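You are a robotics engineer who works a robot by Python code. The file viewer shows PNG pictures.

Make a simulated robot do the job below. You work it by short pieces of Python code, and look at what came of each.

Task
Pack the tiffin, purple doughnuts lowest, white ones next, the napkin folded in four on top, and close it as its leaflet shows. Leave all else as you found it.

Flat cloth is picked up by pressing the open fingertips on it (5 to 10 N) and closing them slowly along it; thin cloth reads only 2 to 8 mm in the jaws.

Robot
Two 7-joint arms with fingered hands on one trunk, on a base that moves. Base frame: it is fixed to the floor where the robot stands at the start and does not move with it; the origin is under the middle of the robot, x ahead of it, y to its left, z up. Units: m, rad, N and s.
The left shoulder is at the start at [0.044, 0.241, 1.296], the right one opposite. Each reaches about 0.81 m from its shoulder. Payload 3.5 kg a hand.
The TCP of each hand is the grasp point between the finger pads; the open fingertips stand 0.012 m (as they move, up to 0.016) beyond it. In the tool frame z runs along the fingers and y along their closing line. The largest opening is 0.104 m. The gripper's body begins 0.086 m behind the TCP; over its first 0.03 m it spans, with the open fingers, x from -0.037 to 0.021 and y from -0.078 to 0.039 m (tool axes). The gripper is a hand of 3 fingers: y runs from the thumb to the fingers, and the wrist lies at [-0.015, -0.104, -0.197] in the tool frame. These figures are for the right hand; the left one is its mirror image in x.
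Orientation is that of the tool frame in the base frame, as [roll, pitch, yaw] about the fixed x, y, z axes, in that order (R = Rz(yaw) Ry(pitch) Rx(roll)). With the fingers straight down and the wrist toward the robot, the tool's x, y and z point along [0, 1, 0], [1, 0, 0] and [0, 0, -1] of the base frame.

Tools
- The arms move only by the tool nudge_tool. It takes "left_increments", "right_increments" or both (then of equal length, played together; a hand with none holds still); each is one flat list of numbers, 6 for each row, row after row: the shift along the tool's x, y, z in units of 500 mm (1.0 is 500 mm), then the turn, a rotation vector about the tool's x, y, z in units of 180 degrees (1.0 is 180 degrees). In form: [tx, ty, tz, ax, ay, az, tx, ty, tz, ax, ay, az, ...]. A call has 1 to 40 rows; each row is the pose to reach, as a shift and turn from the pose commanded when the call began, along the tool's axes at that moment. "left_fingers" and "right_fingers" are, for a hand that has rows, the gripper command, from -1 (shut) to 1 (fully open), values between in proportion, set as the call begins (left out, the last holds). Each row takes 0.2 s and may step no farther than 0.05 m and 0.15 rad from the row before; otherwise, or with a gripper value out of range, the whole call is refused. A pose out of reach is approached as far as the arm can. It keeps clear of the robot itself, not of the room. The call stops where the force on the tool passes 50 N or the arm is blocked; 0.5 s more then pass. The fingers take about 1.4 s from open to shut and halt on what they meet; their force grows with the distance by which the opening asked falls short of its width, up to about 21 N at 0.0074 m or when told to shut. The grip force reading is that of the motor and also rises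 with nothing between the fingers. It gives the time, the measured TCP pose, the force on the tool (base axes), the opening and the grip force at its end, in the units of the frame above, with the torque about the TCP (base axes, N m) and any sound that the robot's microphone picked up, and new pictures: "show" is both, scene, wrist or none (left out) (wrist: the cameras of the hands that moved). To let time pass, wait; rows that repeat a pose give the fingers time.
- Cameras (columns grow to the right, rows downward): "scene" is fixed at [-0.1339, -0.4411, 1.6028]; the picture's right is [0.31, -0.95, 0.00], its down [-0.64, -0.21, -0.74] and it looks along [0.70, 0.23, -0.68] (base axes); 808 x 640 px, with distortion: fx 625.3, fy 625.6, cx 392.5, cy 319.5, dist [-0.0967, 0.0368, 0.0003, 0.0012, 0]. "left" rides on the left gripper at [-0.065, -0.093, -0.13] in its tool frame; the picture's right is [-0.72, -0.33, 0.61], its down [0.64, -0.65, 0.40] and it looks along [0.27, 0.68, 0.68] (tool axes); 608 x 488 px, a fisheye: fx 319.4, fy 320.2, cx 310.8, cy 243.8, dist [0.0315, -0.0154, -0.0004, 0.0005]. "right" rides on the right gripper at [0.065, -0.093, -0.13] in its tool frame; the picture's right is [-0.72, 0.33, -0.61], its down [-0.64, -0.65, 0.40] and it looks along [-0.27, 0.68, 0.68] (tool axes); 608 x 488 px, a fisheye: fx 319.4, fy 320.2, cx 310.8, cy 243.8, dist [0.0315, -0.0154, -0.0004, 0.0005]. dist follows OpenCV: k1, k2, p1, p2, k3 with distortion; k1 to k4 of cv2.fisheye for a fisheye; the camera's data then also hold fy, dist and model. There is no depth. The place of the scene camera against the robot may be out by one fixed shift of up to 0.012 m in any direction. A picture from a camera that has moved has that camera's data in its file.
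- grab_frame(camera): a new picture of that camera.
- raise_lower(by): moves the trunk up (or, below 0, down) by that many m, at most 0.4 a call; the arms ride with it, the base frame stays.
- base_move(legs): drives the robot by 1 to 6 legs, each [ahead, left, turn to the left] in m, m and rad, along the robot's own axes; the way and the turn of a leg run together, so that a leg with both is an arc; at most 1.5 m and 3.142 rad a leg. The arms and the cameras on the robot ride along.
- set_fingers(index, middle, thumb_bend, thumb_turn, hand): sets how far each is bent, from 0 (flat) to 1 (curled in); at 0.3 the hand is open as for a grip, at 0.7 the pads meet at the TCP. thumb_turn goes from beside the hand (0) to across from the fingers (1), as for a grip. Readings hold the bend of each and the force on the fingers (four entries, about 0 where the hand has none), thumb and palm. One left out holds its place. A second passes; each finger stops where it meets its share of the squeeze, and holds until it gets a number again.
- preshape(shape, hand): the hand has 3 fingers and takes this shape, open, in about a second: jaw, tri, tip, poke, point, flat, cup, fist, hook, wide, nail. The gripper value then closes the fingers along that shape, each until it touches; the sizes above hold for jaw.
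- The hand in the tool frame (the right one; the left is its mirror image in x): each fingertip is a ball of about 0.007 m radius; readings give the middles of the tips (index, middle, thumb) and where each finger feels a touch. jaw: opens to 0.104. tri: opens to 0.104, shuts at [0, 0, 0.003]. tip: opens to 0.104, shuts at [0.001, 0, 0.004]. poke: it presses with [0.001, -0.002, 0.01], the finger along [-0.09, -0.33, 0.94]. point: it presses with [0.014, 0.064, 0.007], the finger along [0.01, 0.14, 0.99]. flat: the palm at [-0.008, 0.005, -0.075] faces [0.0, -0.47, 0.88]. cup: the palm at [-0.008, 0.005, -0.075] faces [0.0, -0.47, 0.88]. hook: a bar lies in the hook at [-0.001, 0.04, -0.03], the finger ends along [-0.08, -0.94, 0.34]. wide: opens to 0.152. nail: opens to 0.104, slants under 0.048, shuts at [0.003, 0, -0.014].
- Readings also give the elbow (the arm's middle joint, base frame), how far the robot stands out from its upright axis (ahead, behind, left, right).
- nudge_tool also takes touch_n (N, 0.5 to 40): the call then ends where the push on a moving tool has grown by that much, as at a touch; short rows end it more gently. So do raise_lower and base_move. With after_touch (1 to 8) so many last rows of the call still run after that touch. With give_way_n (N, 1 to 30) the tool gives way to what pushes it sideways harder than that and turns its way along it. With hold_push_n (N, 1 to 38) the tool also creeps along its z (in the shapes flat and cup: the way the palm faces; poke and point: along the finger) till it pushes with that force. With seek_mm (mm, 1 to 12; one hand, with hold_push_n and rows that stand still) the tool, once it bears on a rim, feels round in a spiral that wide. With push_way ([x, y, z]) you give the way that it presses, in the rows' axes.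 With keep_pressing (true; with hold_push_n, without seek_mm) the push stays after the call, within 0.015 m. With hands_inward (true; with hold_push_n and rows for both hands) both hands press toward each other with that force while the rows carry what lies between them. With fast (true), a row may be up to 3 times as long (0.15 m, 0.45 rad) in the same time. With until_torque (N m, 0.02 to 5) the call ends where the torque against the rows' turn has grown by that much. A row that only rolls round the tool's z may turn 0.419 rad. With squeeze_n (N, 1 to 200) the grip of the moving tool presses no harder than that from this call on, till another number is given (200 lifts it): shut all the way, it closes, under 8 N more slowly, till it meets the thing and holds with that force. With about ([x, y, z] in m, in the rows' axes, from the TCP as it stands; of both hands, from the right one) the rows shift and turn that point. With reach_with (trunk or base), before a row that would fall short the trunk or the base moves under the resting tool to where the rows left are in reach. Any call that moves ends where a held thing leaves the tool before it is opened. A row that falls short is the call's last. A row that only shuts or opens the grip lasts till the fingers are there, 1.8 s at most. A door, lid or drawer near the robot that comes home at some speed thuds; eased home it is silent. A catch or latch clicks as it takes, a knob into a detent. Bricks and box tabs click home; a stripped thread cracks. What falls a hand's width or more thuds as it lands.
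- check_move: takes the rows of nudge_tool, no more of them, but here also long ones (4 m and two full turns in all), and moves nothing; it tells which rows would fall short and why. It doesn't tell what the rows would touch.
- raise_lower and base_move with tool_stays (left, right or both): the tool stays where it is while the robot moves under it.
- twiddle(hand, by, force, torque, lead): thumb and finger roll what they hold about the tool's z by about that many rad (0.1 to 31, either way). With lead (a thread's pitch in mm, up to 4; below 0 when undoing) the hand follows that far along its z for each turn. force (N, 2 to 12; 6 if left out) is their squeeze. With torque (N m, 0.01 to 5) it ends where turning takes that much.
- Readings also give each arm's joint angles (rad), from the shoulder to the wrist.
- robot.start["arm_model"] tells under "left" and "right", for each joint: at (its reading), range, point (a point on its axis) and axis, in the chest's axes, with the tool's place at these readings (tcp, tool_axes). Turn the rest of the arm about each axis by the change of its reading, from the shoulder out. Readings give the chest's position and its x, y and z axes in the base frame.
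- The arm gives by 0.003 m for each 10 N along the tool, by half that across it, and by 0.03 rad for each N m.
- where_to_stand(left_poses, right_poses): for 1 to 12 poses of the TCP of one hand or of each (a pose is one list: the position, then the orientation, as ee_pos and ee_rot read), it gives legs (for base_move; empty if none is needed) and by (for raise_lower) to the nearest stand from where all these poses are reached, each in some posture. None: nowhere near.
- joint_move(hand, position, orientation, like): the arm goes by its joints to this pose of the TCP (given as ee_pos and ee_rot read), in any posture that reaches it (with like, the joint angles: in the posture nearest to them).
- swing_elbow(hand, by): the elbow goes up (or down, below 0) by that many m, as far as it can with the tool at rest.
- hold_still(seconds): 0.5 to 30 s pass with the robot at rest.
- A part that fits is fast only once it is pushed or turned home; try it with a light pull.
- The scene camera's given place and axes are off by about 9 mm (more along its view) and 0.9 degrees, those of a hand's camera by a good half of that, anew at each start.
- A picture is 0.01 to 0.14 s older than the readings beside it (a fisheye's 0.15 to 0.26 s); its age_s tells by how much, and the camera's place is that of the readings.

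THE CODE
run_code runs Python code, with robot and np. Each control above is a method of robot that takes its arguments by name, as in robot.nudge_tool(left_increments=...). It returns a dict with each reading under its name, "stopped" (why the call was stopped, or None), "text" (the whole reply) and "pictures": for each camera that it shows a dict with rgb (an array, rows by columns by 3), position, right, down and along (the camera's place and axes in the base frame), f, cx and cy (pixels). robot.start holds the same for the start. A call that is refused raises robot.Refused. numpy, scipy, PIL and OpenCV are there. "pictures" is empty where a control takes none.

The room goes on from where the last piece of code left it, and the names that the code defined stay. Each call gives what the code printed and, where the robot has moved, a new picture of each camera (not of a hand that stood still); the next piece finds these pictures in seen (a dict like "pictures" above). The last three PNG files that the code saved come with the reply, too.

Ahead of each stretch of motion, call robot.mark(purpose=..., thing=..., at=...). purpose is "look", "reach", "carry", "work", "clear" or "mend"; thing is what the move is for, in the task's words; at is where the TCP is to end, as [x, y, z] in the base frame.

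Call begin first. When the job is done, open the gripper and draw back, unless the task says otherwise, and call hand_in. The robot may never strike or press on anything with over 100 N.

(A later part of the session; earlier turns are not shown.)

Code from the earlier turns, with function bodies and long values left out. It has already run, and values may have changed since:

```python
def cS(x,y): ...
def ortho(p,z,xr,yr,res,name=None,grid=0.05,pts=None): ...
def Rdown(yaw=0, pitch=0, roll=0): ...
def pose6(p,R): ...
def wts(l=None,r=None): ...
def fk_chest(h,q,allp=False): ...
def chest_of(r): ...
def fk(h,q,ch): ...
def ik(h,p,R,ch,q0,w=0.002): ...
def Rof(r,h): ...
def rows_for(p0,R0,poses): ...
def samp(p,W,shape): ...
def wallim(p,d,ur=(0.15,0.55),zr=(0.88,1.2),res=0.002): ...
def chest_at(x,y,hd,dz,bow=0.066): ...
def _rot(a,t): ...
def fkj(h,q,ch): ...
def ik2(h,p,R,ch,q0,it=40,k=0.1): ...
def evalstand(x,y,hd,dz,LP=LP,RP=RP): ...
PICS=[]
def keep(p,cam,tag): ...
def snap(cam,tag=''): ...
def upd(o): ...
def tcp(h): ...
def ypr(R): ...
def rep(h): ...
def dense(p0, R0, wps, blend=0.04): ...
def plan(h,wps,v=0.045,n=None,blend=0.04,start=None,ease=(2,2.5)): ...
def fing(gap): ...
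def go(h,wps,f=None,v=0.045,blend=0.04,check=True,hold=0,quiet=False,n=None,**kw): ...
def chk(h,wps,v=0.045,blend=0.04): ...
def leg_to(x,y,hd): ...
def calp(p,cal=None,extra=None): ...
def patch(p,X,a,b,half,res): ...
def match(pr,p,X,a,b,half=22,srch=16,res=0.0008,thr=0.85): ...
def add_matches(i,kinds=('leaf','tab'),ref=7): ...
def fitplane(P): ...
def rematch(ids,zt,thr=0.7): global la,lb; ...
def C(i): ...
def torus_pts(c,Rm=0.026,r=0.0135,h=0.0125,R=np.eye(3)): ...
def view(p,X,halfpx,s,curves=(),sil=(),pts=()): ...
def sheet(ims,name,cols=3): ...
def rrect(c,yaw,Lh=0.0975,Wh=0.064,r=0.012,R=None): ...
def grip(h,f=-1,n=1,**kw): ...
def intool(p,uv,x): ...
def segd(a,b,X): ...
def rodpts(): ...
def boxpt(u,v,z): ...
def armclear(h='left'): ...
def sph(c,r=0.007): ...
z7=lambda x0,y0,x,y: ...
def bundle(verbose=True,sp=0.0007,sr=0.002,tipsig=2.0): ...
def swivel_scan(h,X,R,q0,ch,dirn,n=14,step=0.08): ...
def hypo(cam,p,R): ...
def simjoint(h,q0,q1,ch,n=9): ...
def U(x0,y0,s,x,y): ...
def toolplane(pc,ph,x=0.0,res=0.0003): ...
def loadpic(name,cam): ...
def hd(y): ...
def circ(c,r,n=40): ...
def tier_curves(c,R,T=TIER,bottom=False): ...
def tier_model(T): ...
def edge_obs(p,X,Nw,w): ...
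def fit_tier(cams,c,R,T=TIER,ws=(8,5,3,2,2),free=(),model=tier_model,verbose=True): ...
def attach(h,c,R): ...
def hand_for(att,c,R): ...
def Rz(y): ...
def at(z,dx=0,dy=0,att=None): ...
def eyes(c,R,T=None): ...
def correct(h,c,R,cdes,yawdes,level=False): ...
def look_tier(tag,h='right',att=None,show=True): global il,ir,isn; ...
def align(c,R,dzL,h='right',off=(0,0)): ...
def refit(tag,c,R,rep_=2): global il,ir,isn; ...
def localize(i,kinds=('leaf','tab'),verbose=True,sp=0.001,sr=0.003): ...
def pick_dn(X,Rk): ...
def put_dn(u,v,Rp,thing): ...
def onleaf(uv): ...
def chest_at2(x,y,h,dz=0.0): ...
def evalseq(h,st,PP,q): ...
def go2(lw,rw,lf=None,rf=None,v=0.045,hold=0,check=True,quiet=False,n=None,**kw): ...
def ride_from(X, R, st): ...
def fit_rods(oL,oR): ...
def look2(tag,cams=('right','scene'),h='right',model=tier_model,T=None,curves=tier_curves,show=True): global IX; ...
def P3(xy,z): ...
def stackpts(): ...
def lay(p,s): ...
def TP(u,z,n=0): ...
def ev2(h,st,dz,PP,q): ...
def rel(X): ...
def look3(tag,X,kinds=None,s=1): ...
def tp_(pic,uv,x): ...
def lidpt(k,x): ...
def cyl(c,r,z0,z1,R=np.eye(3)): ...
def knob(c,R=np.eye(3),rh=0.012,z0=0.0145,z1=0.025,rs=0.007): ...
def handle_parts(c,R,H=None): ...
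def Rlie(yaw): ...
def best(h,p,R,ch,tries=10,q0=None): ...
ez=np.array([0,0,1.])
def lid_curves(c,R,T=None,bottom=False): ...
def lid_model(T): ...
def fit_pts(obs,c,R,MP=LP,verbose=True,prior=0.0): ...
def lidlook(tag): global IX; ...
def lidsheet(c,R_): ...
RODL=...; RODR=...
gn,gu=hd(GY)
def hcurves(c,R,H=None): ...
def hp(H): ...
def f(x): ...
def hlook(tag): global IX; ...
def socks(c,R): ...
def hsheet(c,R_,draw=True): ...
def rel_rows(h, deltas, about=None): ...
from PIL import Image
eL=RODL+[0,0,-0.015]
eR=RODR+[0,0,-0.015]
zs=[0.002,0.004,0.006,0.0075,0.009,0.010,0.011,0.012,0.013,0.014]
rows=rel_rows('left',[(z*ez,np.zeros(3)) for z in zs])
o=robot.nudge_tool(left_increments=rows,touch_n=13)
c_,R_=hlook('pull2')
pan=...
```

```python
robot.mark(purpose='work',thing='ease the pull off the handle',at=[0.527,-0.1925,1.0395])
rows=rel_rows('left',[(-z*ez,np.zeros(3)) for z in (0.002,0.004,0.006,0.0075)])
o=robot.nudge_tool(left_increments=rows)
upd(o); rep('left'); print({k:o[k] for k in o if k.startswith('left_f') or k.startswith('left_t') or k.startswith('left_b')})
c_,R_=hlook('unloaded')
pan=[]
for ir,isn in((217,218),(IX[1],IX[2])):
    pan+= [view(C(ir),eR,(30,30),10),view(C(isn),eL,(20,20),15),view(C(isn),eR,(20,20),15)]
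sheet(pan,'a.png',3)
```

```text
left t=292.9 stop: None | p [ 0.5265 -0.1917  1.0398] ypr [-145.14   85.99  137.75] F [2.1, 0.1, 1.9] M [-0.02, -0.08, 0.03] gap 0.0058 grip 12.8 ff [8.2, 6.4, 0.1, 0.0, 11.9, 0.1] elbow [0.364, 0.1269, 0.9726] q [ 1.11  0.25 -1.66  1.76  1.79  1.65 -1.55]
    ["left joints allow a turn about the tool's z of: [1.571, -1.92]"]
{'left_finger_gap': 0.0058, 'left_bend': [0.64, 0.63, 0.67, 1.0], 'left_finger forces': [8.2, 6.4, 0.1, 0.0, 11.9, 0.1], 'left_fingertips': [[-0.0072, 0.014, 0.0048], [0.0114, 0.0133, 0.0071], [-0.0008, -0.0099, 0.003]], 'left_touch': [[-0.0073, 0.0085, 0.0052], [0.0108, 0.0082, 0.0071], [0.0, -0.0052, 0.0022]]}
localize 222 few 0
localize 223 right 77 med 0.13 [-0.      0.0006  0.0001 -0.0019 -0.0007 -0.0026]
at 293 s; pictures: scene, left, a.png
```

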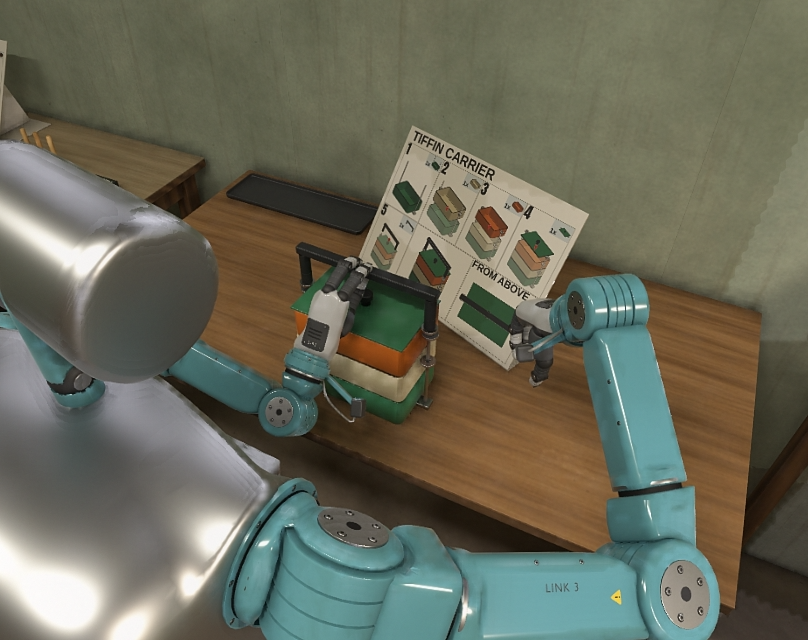

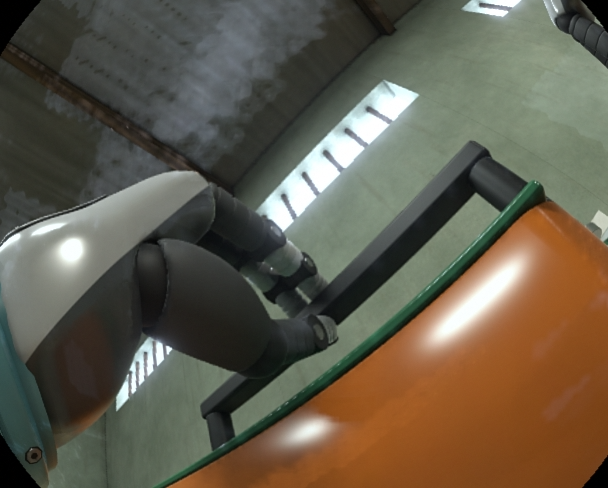

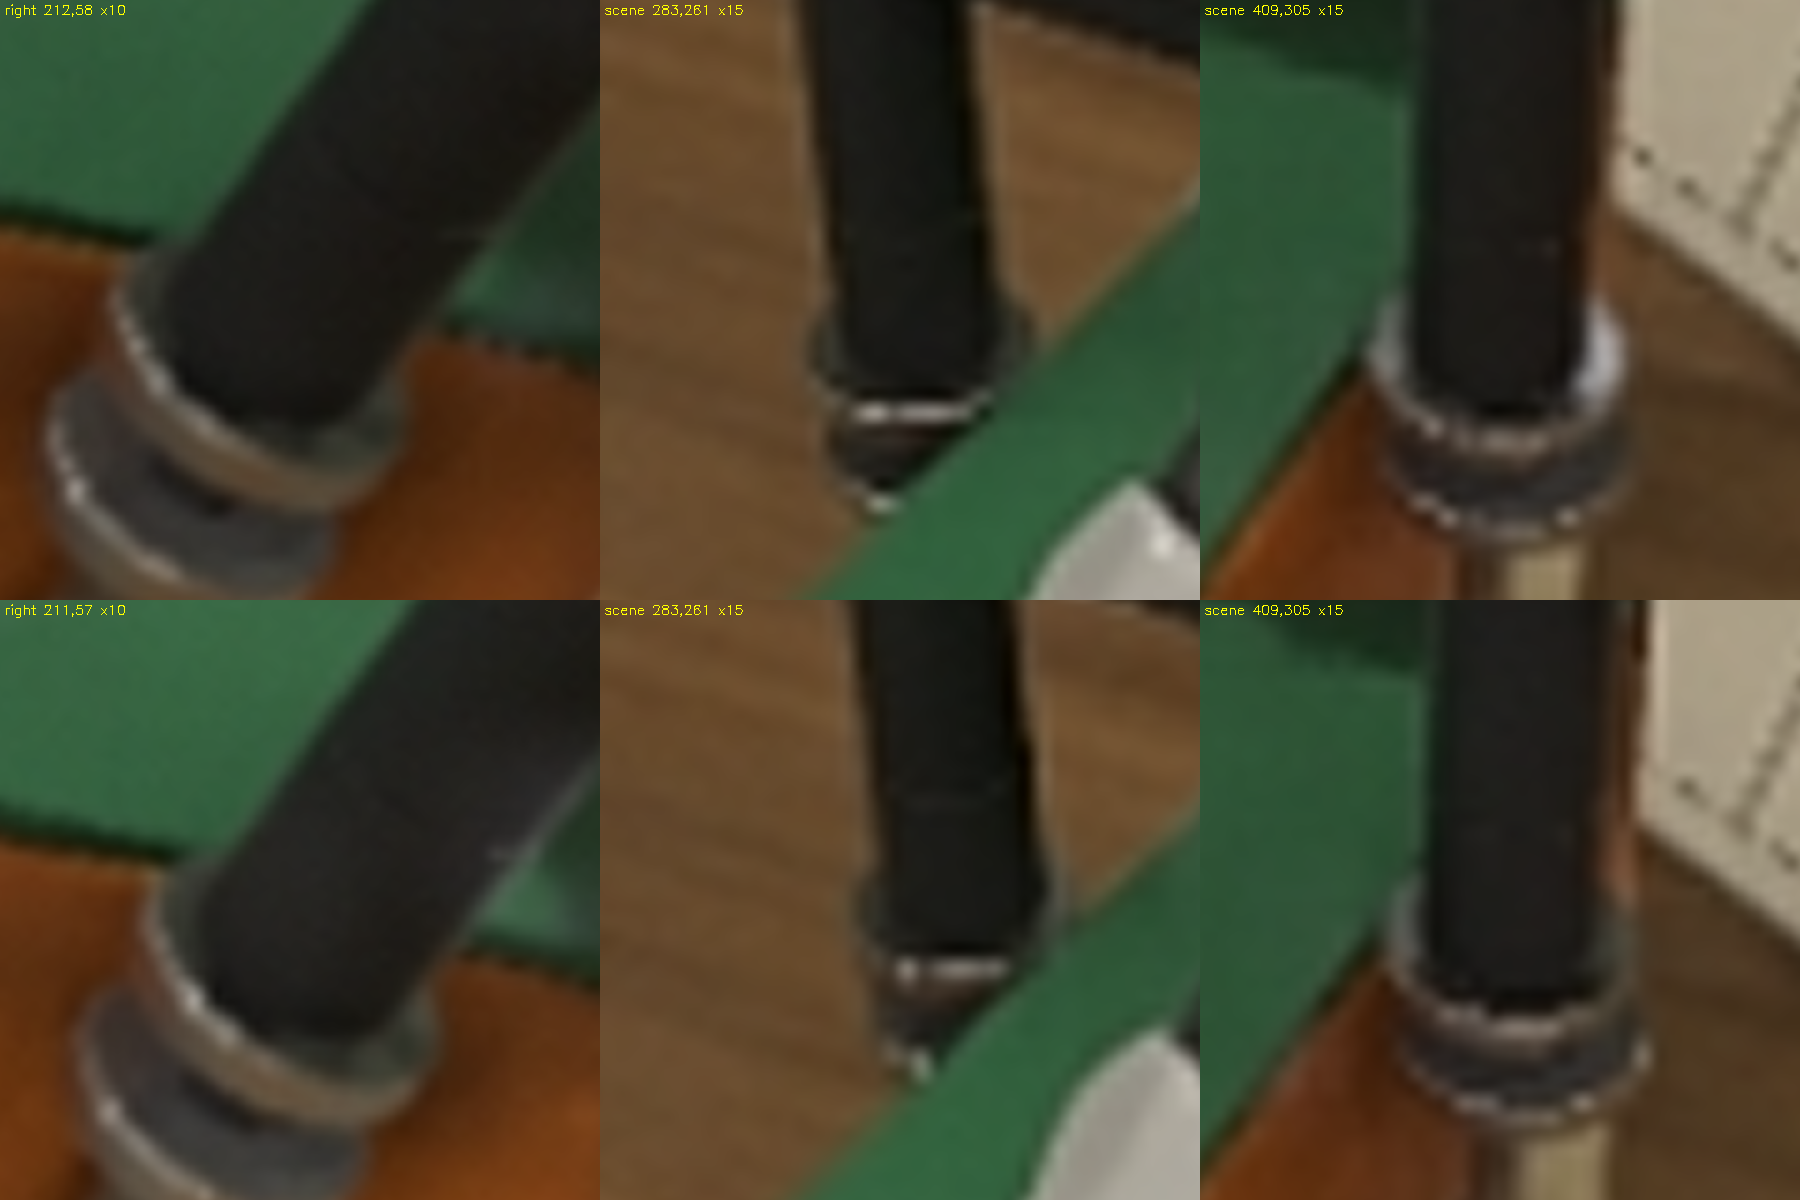

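```python
p,R=tcp('left'); pr,Rr_=tcp('right')
print(p,R.round(3),pr)
W1=[(p-0.045*gn,R)]
chk('left',W1,v=0.012)
for d,du,dz_ in((0.12,0.0,0.03),(0.13,0.05,0.04),(0.13,0.10,0.05),(0.10,0.10,0.06)):
    chk('left',[(p-0.05*gn,R),(p-d*gn+du*gu+dz_*ez,R)])
for dp in([-0.05,-0.02,0.05],[-0.08,0,0.06]):
    chk('right',[(pr+np.array(dp),Rr_)])
```

```text
[ 0.5265 -0.1917  1.0398] [[ 0.127 -0.057  0.99 ]
 [ 0.991 -0.04  -0.13 ]
 [ 0.047  0.998  0.052]] [ 0.4773 -0.45    0.9846]
6 every row is in reach
5 left hand would fall short: row 5 (row 5: the arm would meet the robot's body; short by 0.009 m and 0.0 rad; the last pose is in reach with the trunk moved by 0.05 m; with reach_with the robot looks for a place from which the rows are in reach)
6 left hand would fall short: row 5, 6 (row 5: the arm would meet the robot's body; short by 0.01 m and 0.0 rad; the last pose is in reach with the trunk moved by 0.05 m; with reach_with the robot looks for a place from which the rows are in reach)
6 every row is in reach
6 every row is in reach
3 every row is in reach
4 every row is in reach
at 293 s; pictures: scene
```

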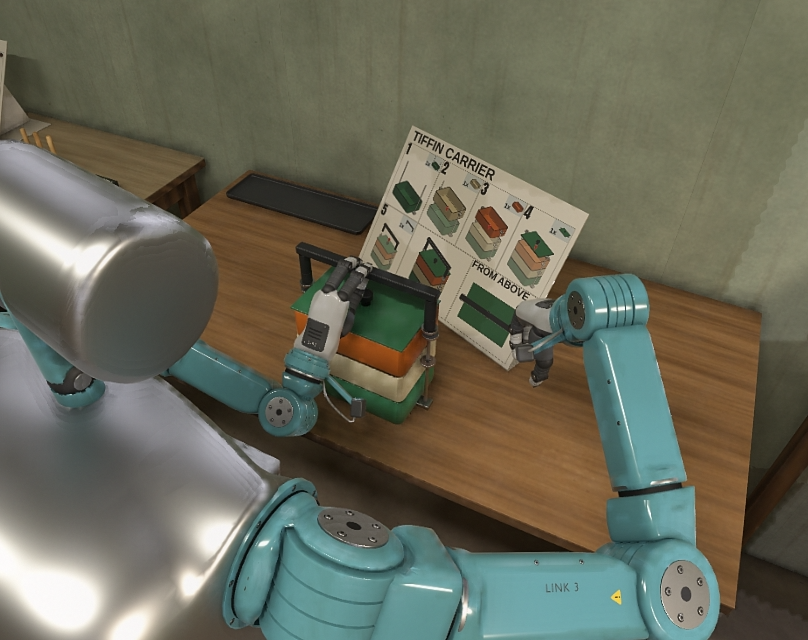

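```python
p,R=tcp('left')
robot.mark(purpose='clear',thing='handle of the tiffin',at=(p-0.048*gn).round(4).tolist())
rows=rel_rows('left',[(d,np.zeros(3)) for d in (0*gn,0*gn,0*gn+0.001*ez,-0.008*gn+0.002*ez,-0.02*gn+0.002*ez,-0.034*gn+0.002*ez,-0.048*gn+0.003*ez)])
o=robot.nudge_tool(left_increments=rows,left_fingers=fing(0.028))
upd(o); rep('left'); print({k:o[k] for k in o if k.startswith('left_f') or k.startswith('left_t') or k.startswith('left_b')})
c_,R_=hlook('released')
pan=[]
for ir,isn in((217,218),(IX[1],IX[2])):
    pan+= [view(C(ir),eR,(30,30),10),view(C(isn),eL,(20,20),15),view(C(isn),eR,(20,20),15)]
sheet(pan,'a.png',3)
```

```text
left t=295.6 stop: None | p [ 0.479  -0.1842  1.0413] ypr [-140.46   86.08  133.07] F [0.0, 0.2, -0.5] M [0.0, -0.01, 0.01] gap 0.0278 grip 0.1 ff [0.0, 0.0, 0.0, 0.0, 0.0, 0.1] elbow [0.3501, 0.1347, 0.9525] q [ 1.02  0.26 -1.66  1.9   1.7   1.67 -1.7 ]
    ["left joints allow a turn about the tool's z of: [1.571, -1.571]"]
{'left_finger_gap': 0.0278, 'left_bend': [0.59, 0.59, 0.59, 1.0], 'left_finger forces': [0.0, 0.0, 0.0, 0.0, 0.0, 0.1], 'left_fingertips': [[-0.0064, 0.021, 0.0037], [0.0103, 0.0215, 0.0041], [-0.0003, -0.022, 0.0026]]}
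localize 225 few 0
localize 226 right 78 med 0.12 [-0.0004  0.0007 -0.     -0.0021 -0.0008 -0.0023]
at 296 s; pictures: scene, left, a.png
```

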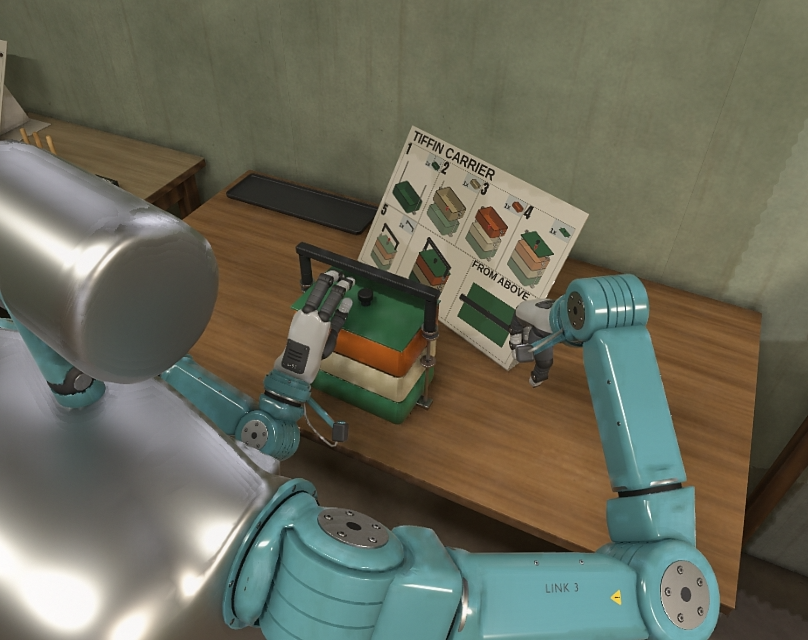

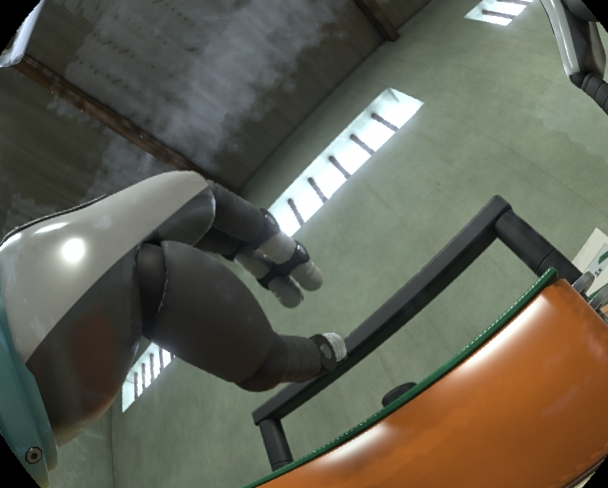

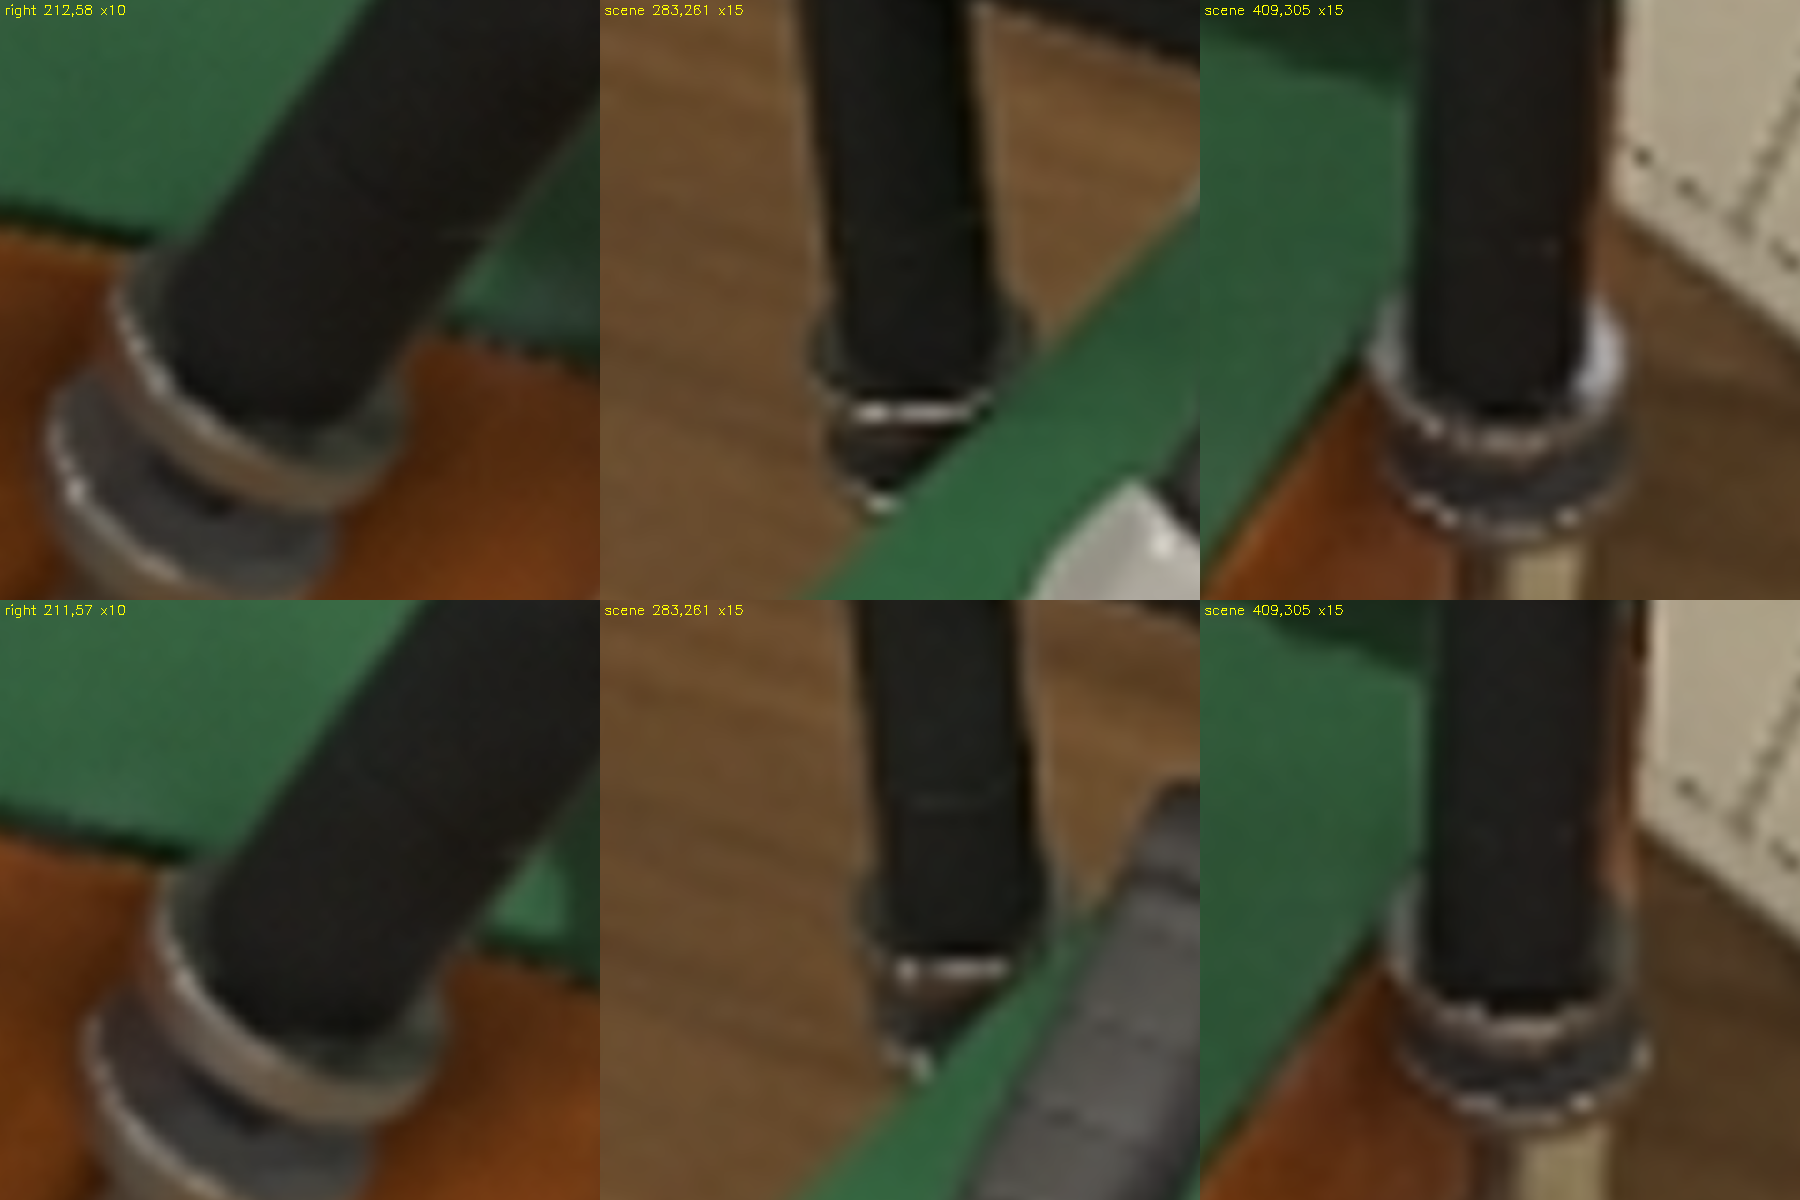

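```python
p,R=tcp('left'); pr,Rr_=tcp('right')
pe=p-0.08*gn+0.12*gu+0.065*ez
pre=pr+np.array([-0.07,-0.02,0.06])
robot.mark(purpose='clear',thing='closed tiffin',at=pe.round(4).tolist())
o=go2([(pe,R)],[(pre,Rr_)],lf=1,rf=0.5,v=0.035)
for c in('left','right','scene'): snap(c,'final')
im=PICS[-1]['rgb']
a=Image.fromarray(im[200:450,250:480]).resize((920,1000),Image.LANCZOS)
a.save('a.png')
s0=[q for q in PICS[:3] if q['cam']=='scene'][0]['rgb']
Image.fromarray(np.hstack([s0,im])).save('b.png')
```

```text
left t=297.7 stop: None | p [ 0.4207 -0.0531  1.1048] ypr [-140.52   86.08  133.07] F [-0.8, 0.0, 0.0] M [0.01, 0.0, -0.02] gap 0.0972 grip 0.0 ff [0.0, 0.1, 0.1, 0.1, 0.0, 0.1] elbow [0.336, 0.2506, 0.9834] q [ 1.03  0.66 -1.74  2.51  1.6   1.71 -1.9 ]
    ["left joints allow a turn about the tool's z of: [0.0, -0.175]", "right joints allow a turn about the tool's z of: [3.142, -2.967]"]
right t=297.7 stop: None | p [ 0.4078 -0.471   1.0446] ypr [30.15  0.55 -0.29] F [-0.2, 0.1, 0.3] M [0.03, -0.02, -0.02] gap 0.1146 grip 0.0 ff [0.1, 0.0, 0.0, 0.0, 0.1, 0.1] elbow [0.1137, -0.6343, 1.086] q [ 1.04  1.12 -0.37  2.05  1.52 -1.53  0.03]
    ["left joints allow a turn about the tool's z of: [0.0, -0.175]", "right joints allow a turn about the tool's z of: [3.142, -2.967]"]
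at 298 s; pictures: scene, right, left, a.png, b.png
```

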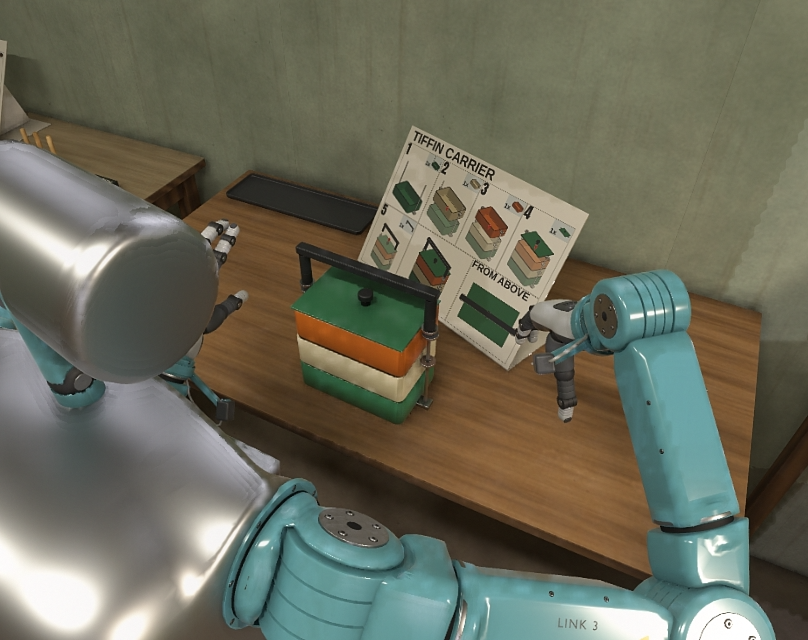

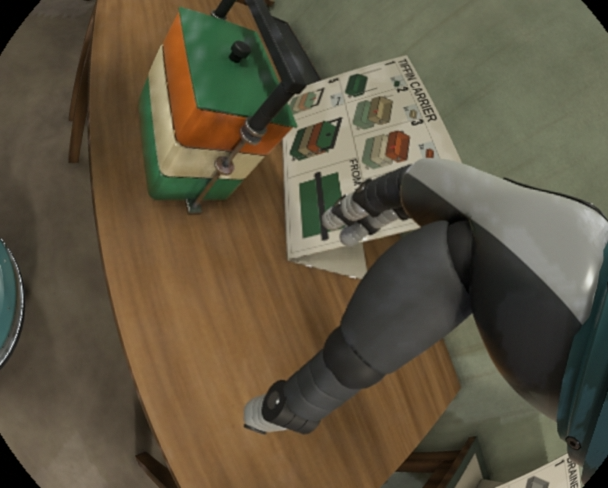

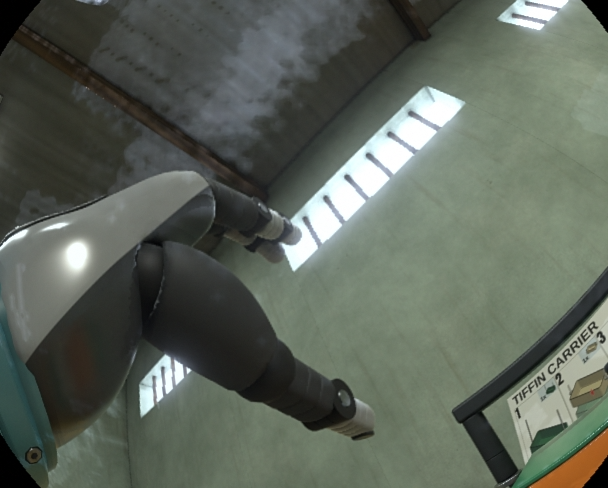

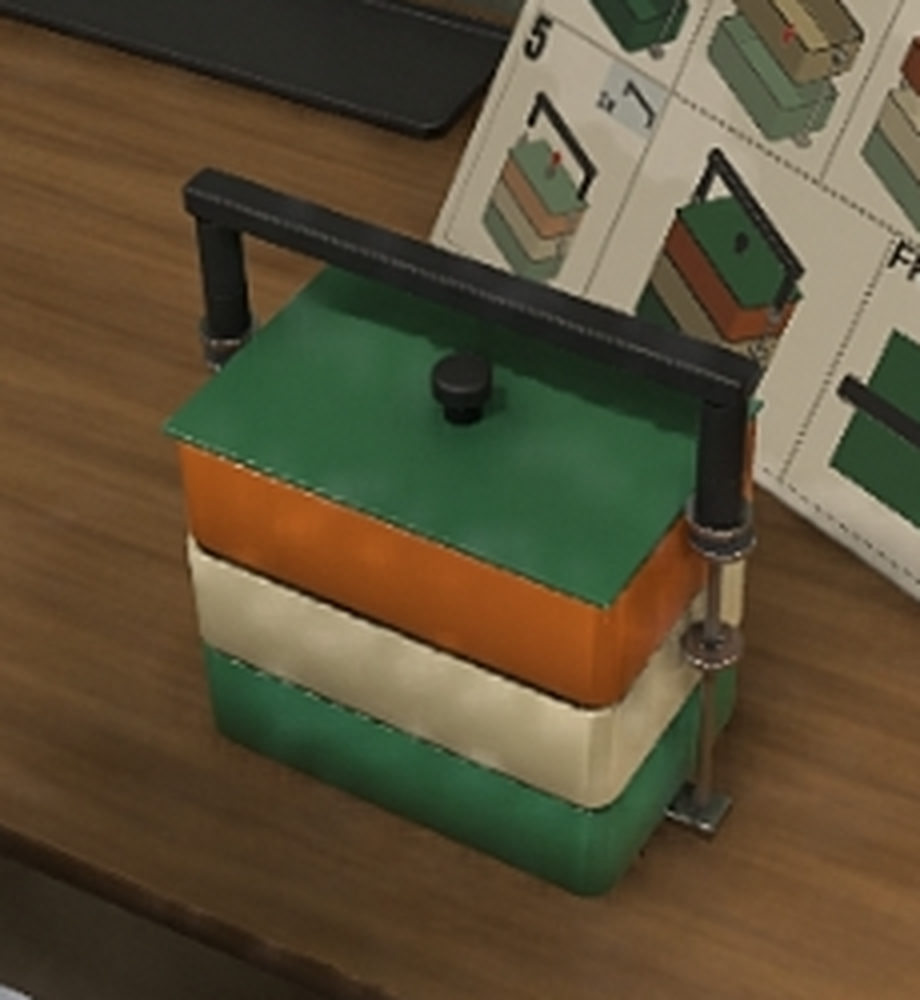

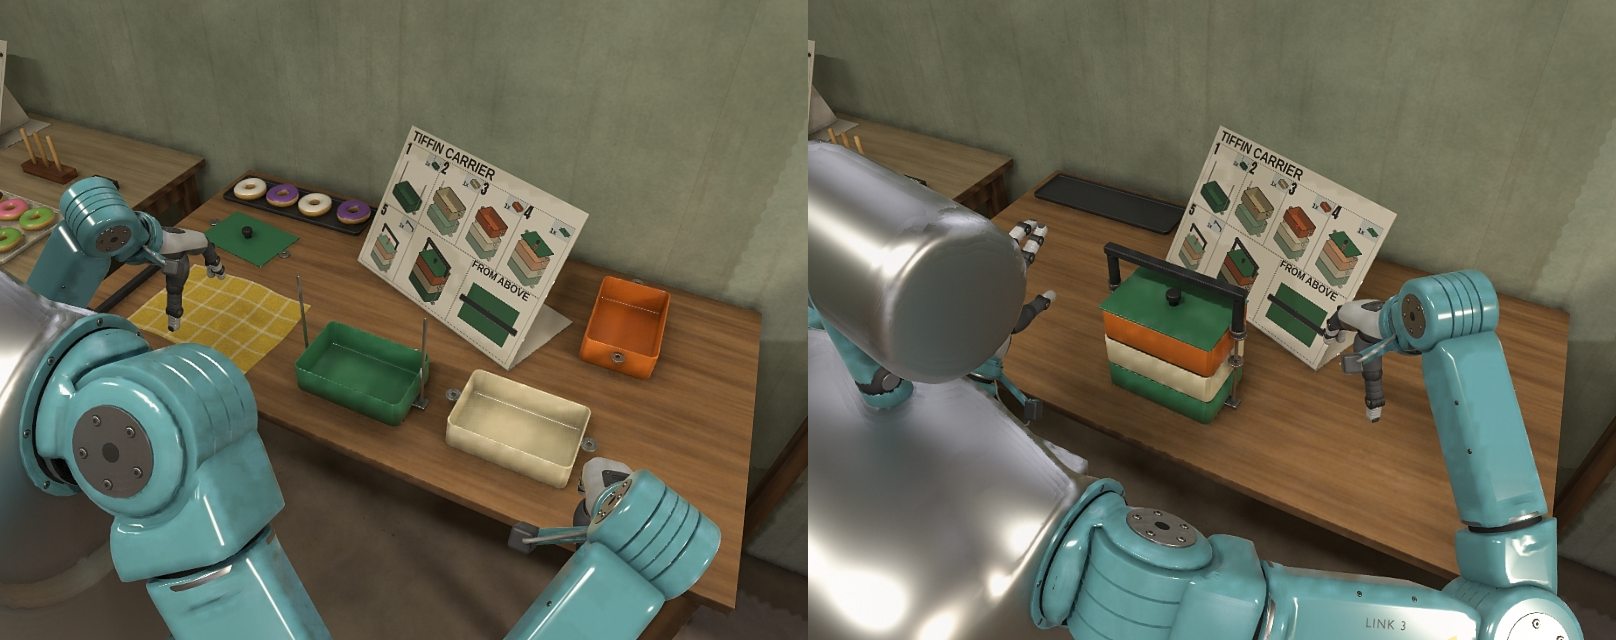

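```python
ri=[q for q in PICS[-3:] if q['cam']=='right'][0]['rgb']
Image.fromarray(ri[0:230,120:330]).resize((1050,1150),Image.LANCZOS).save('a.png')
```

```text
at 298 s; pictures: a.png
```

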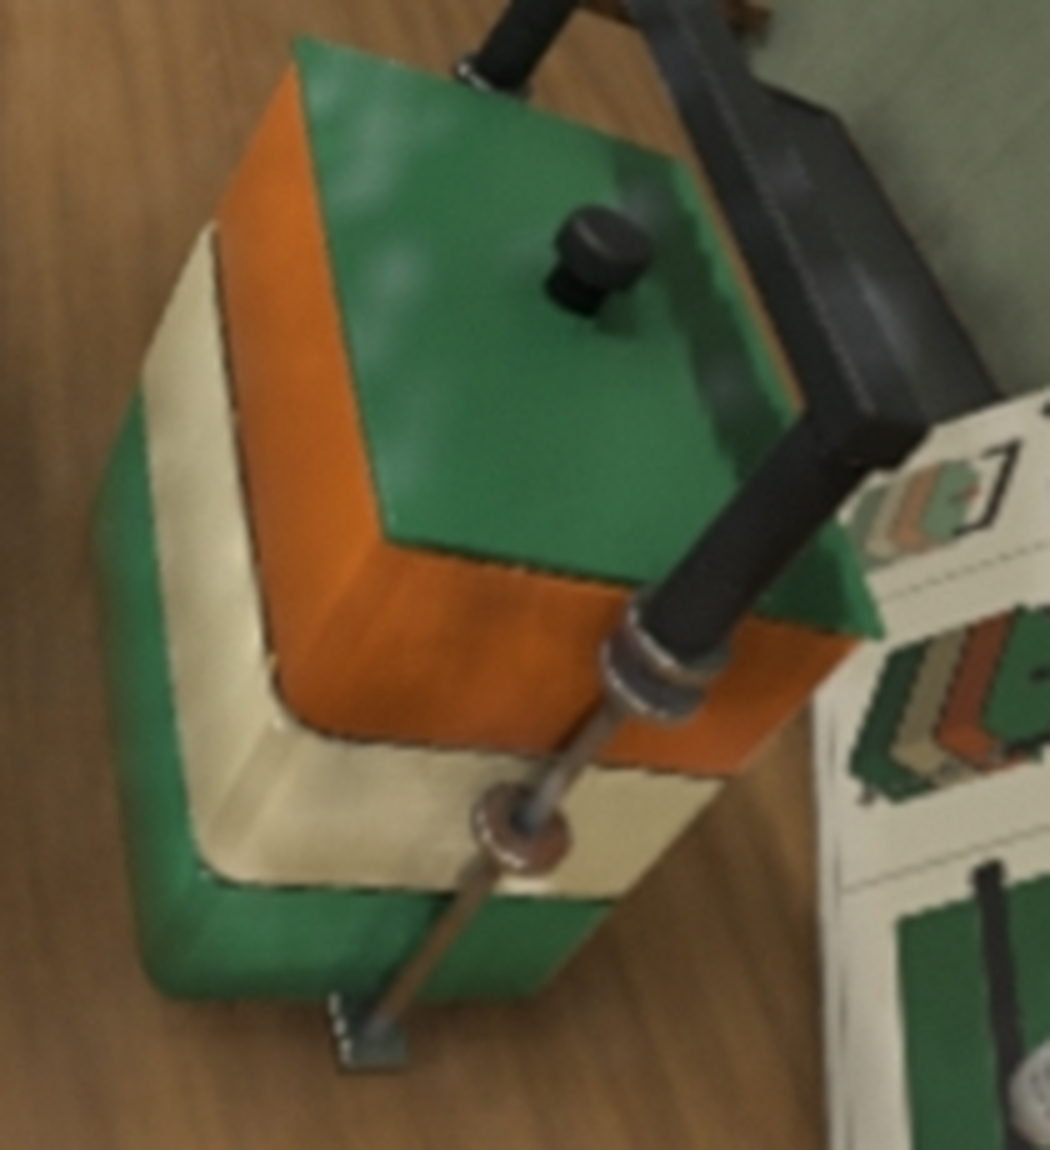

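Request:
hand_in()

```text
Handed in.
```

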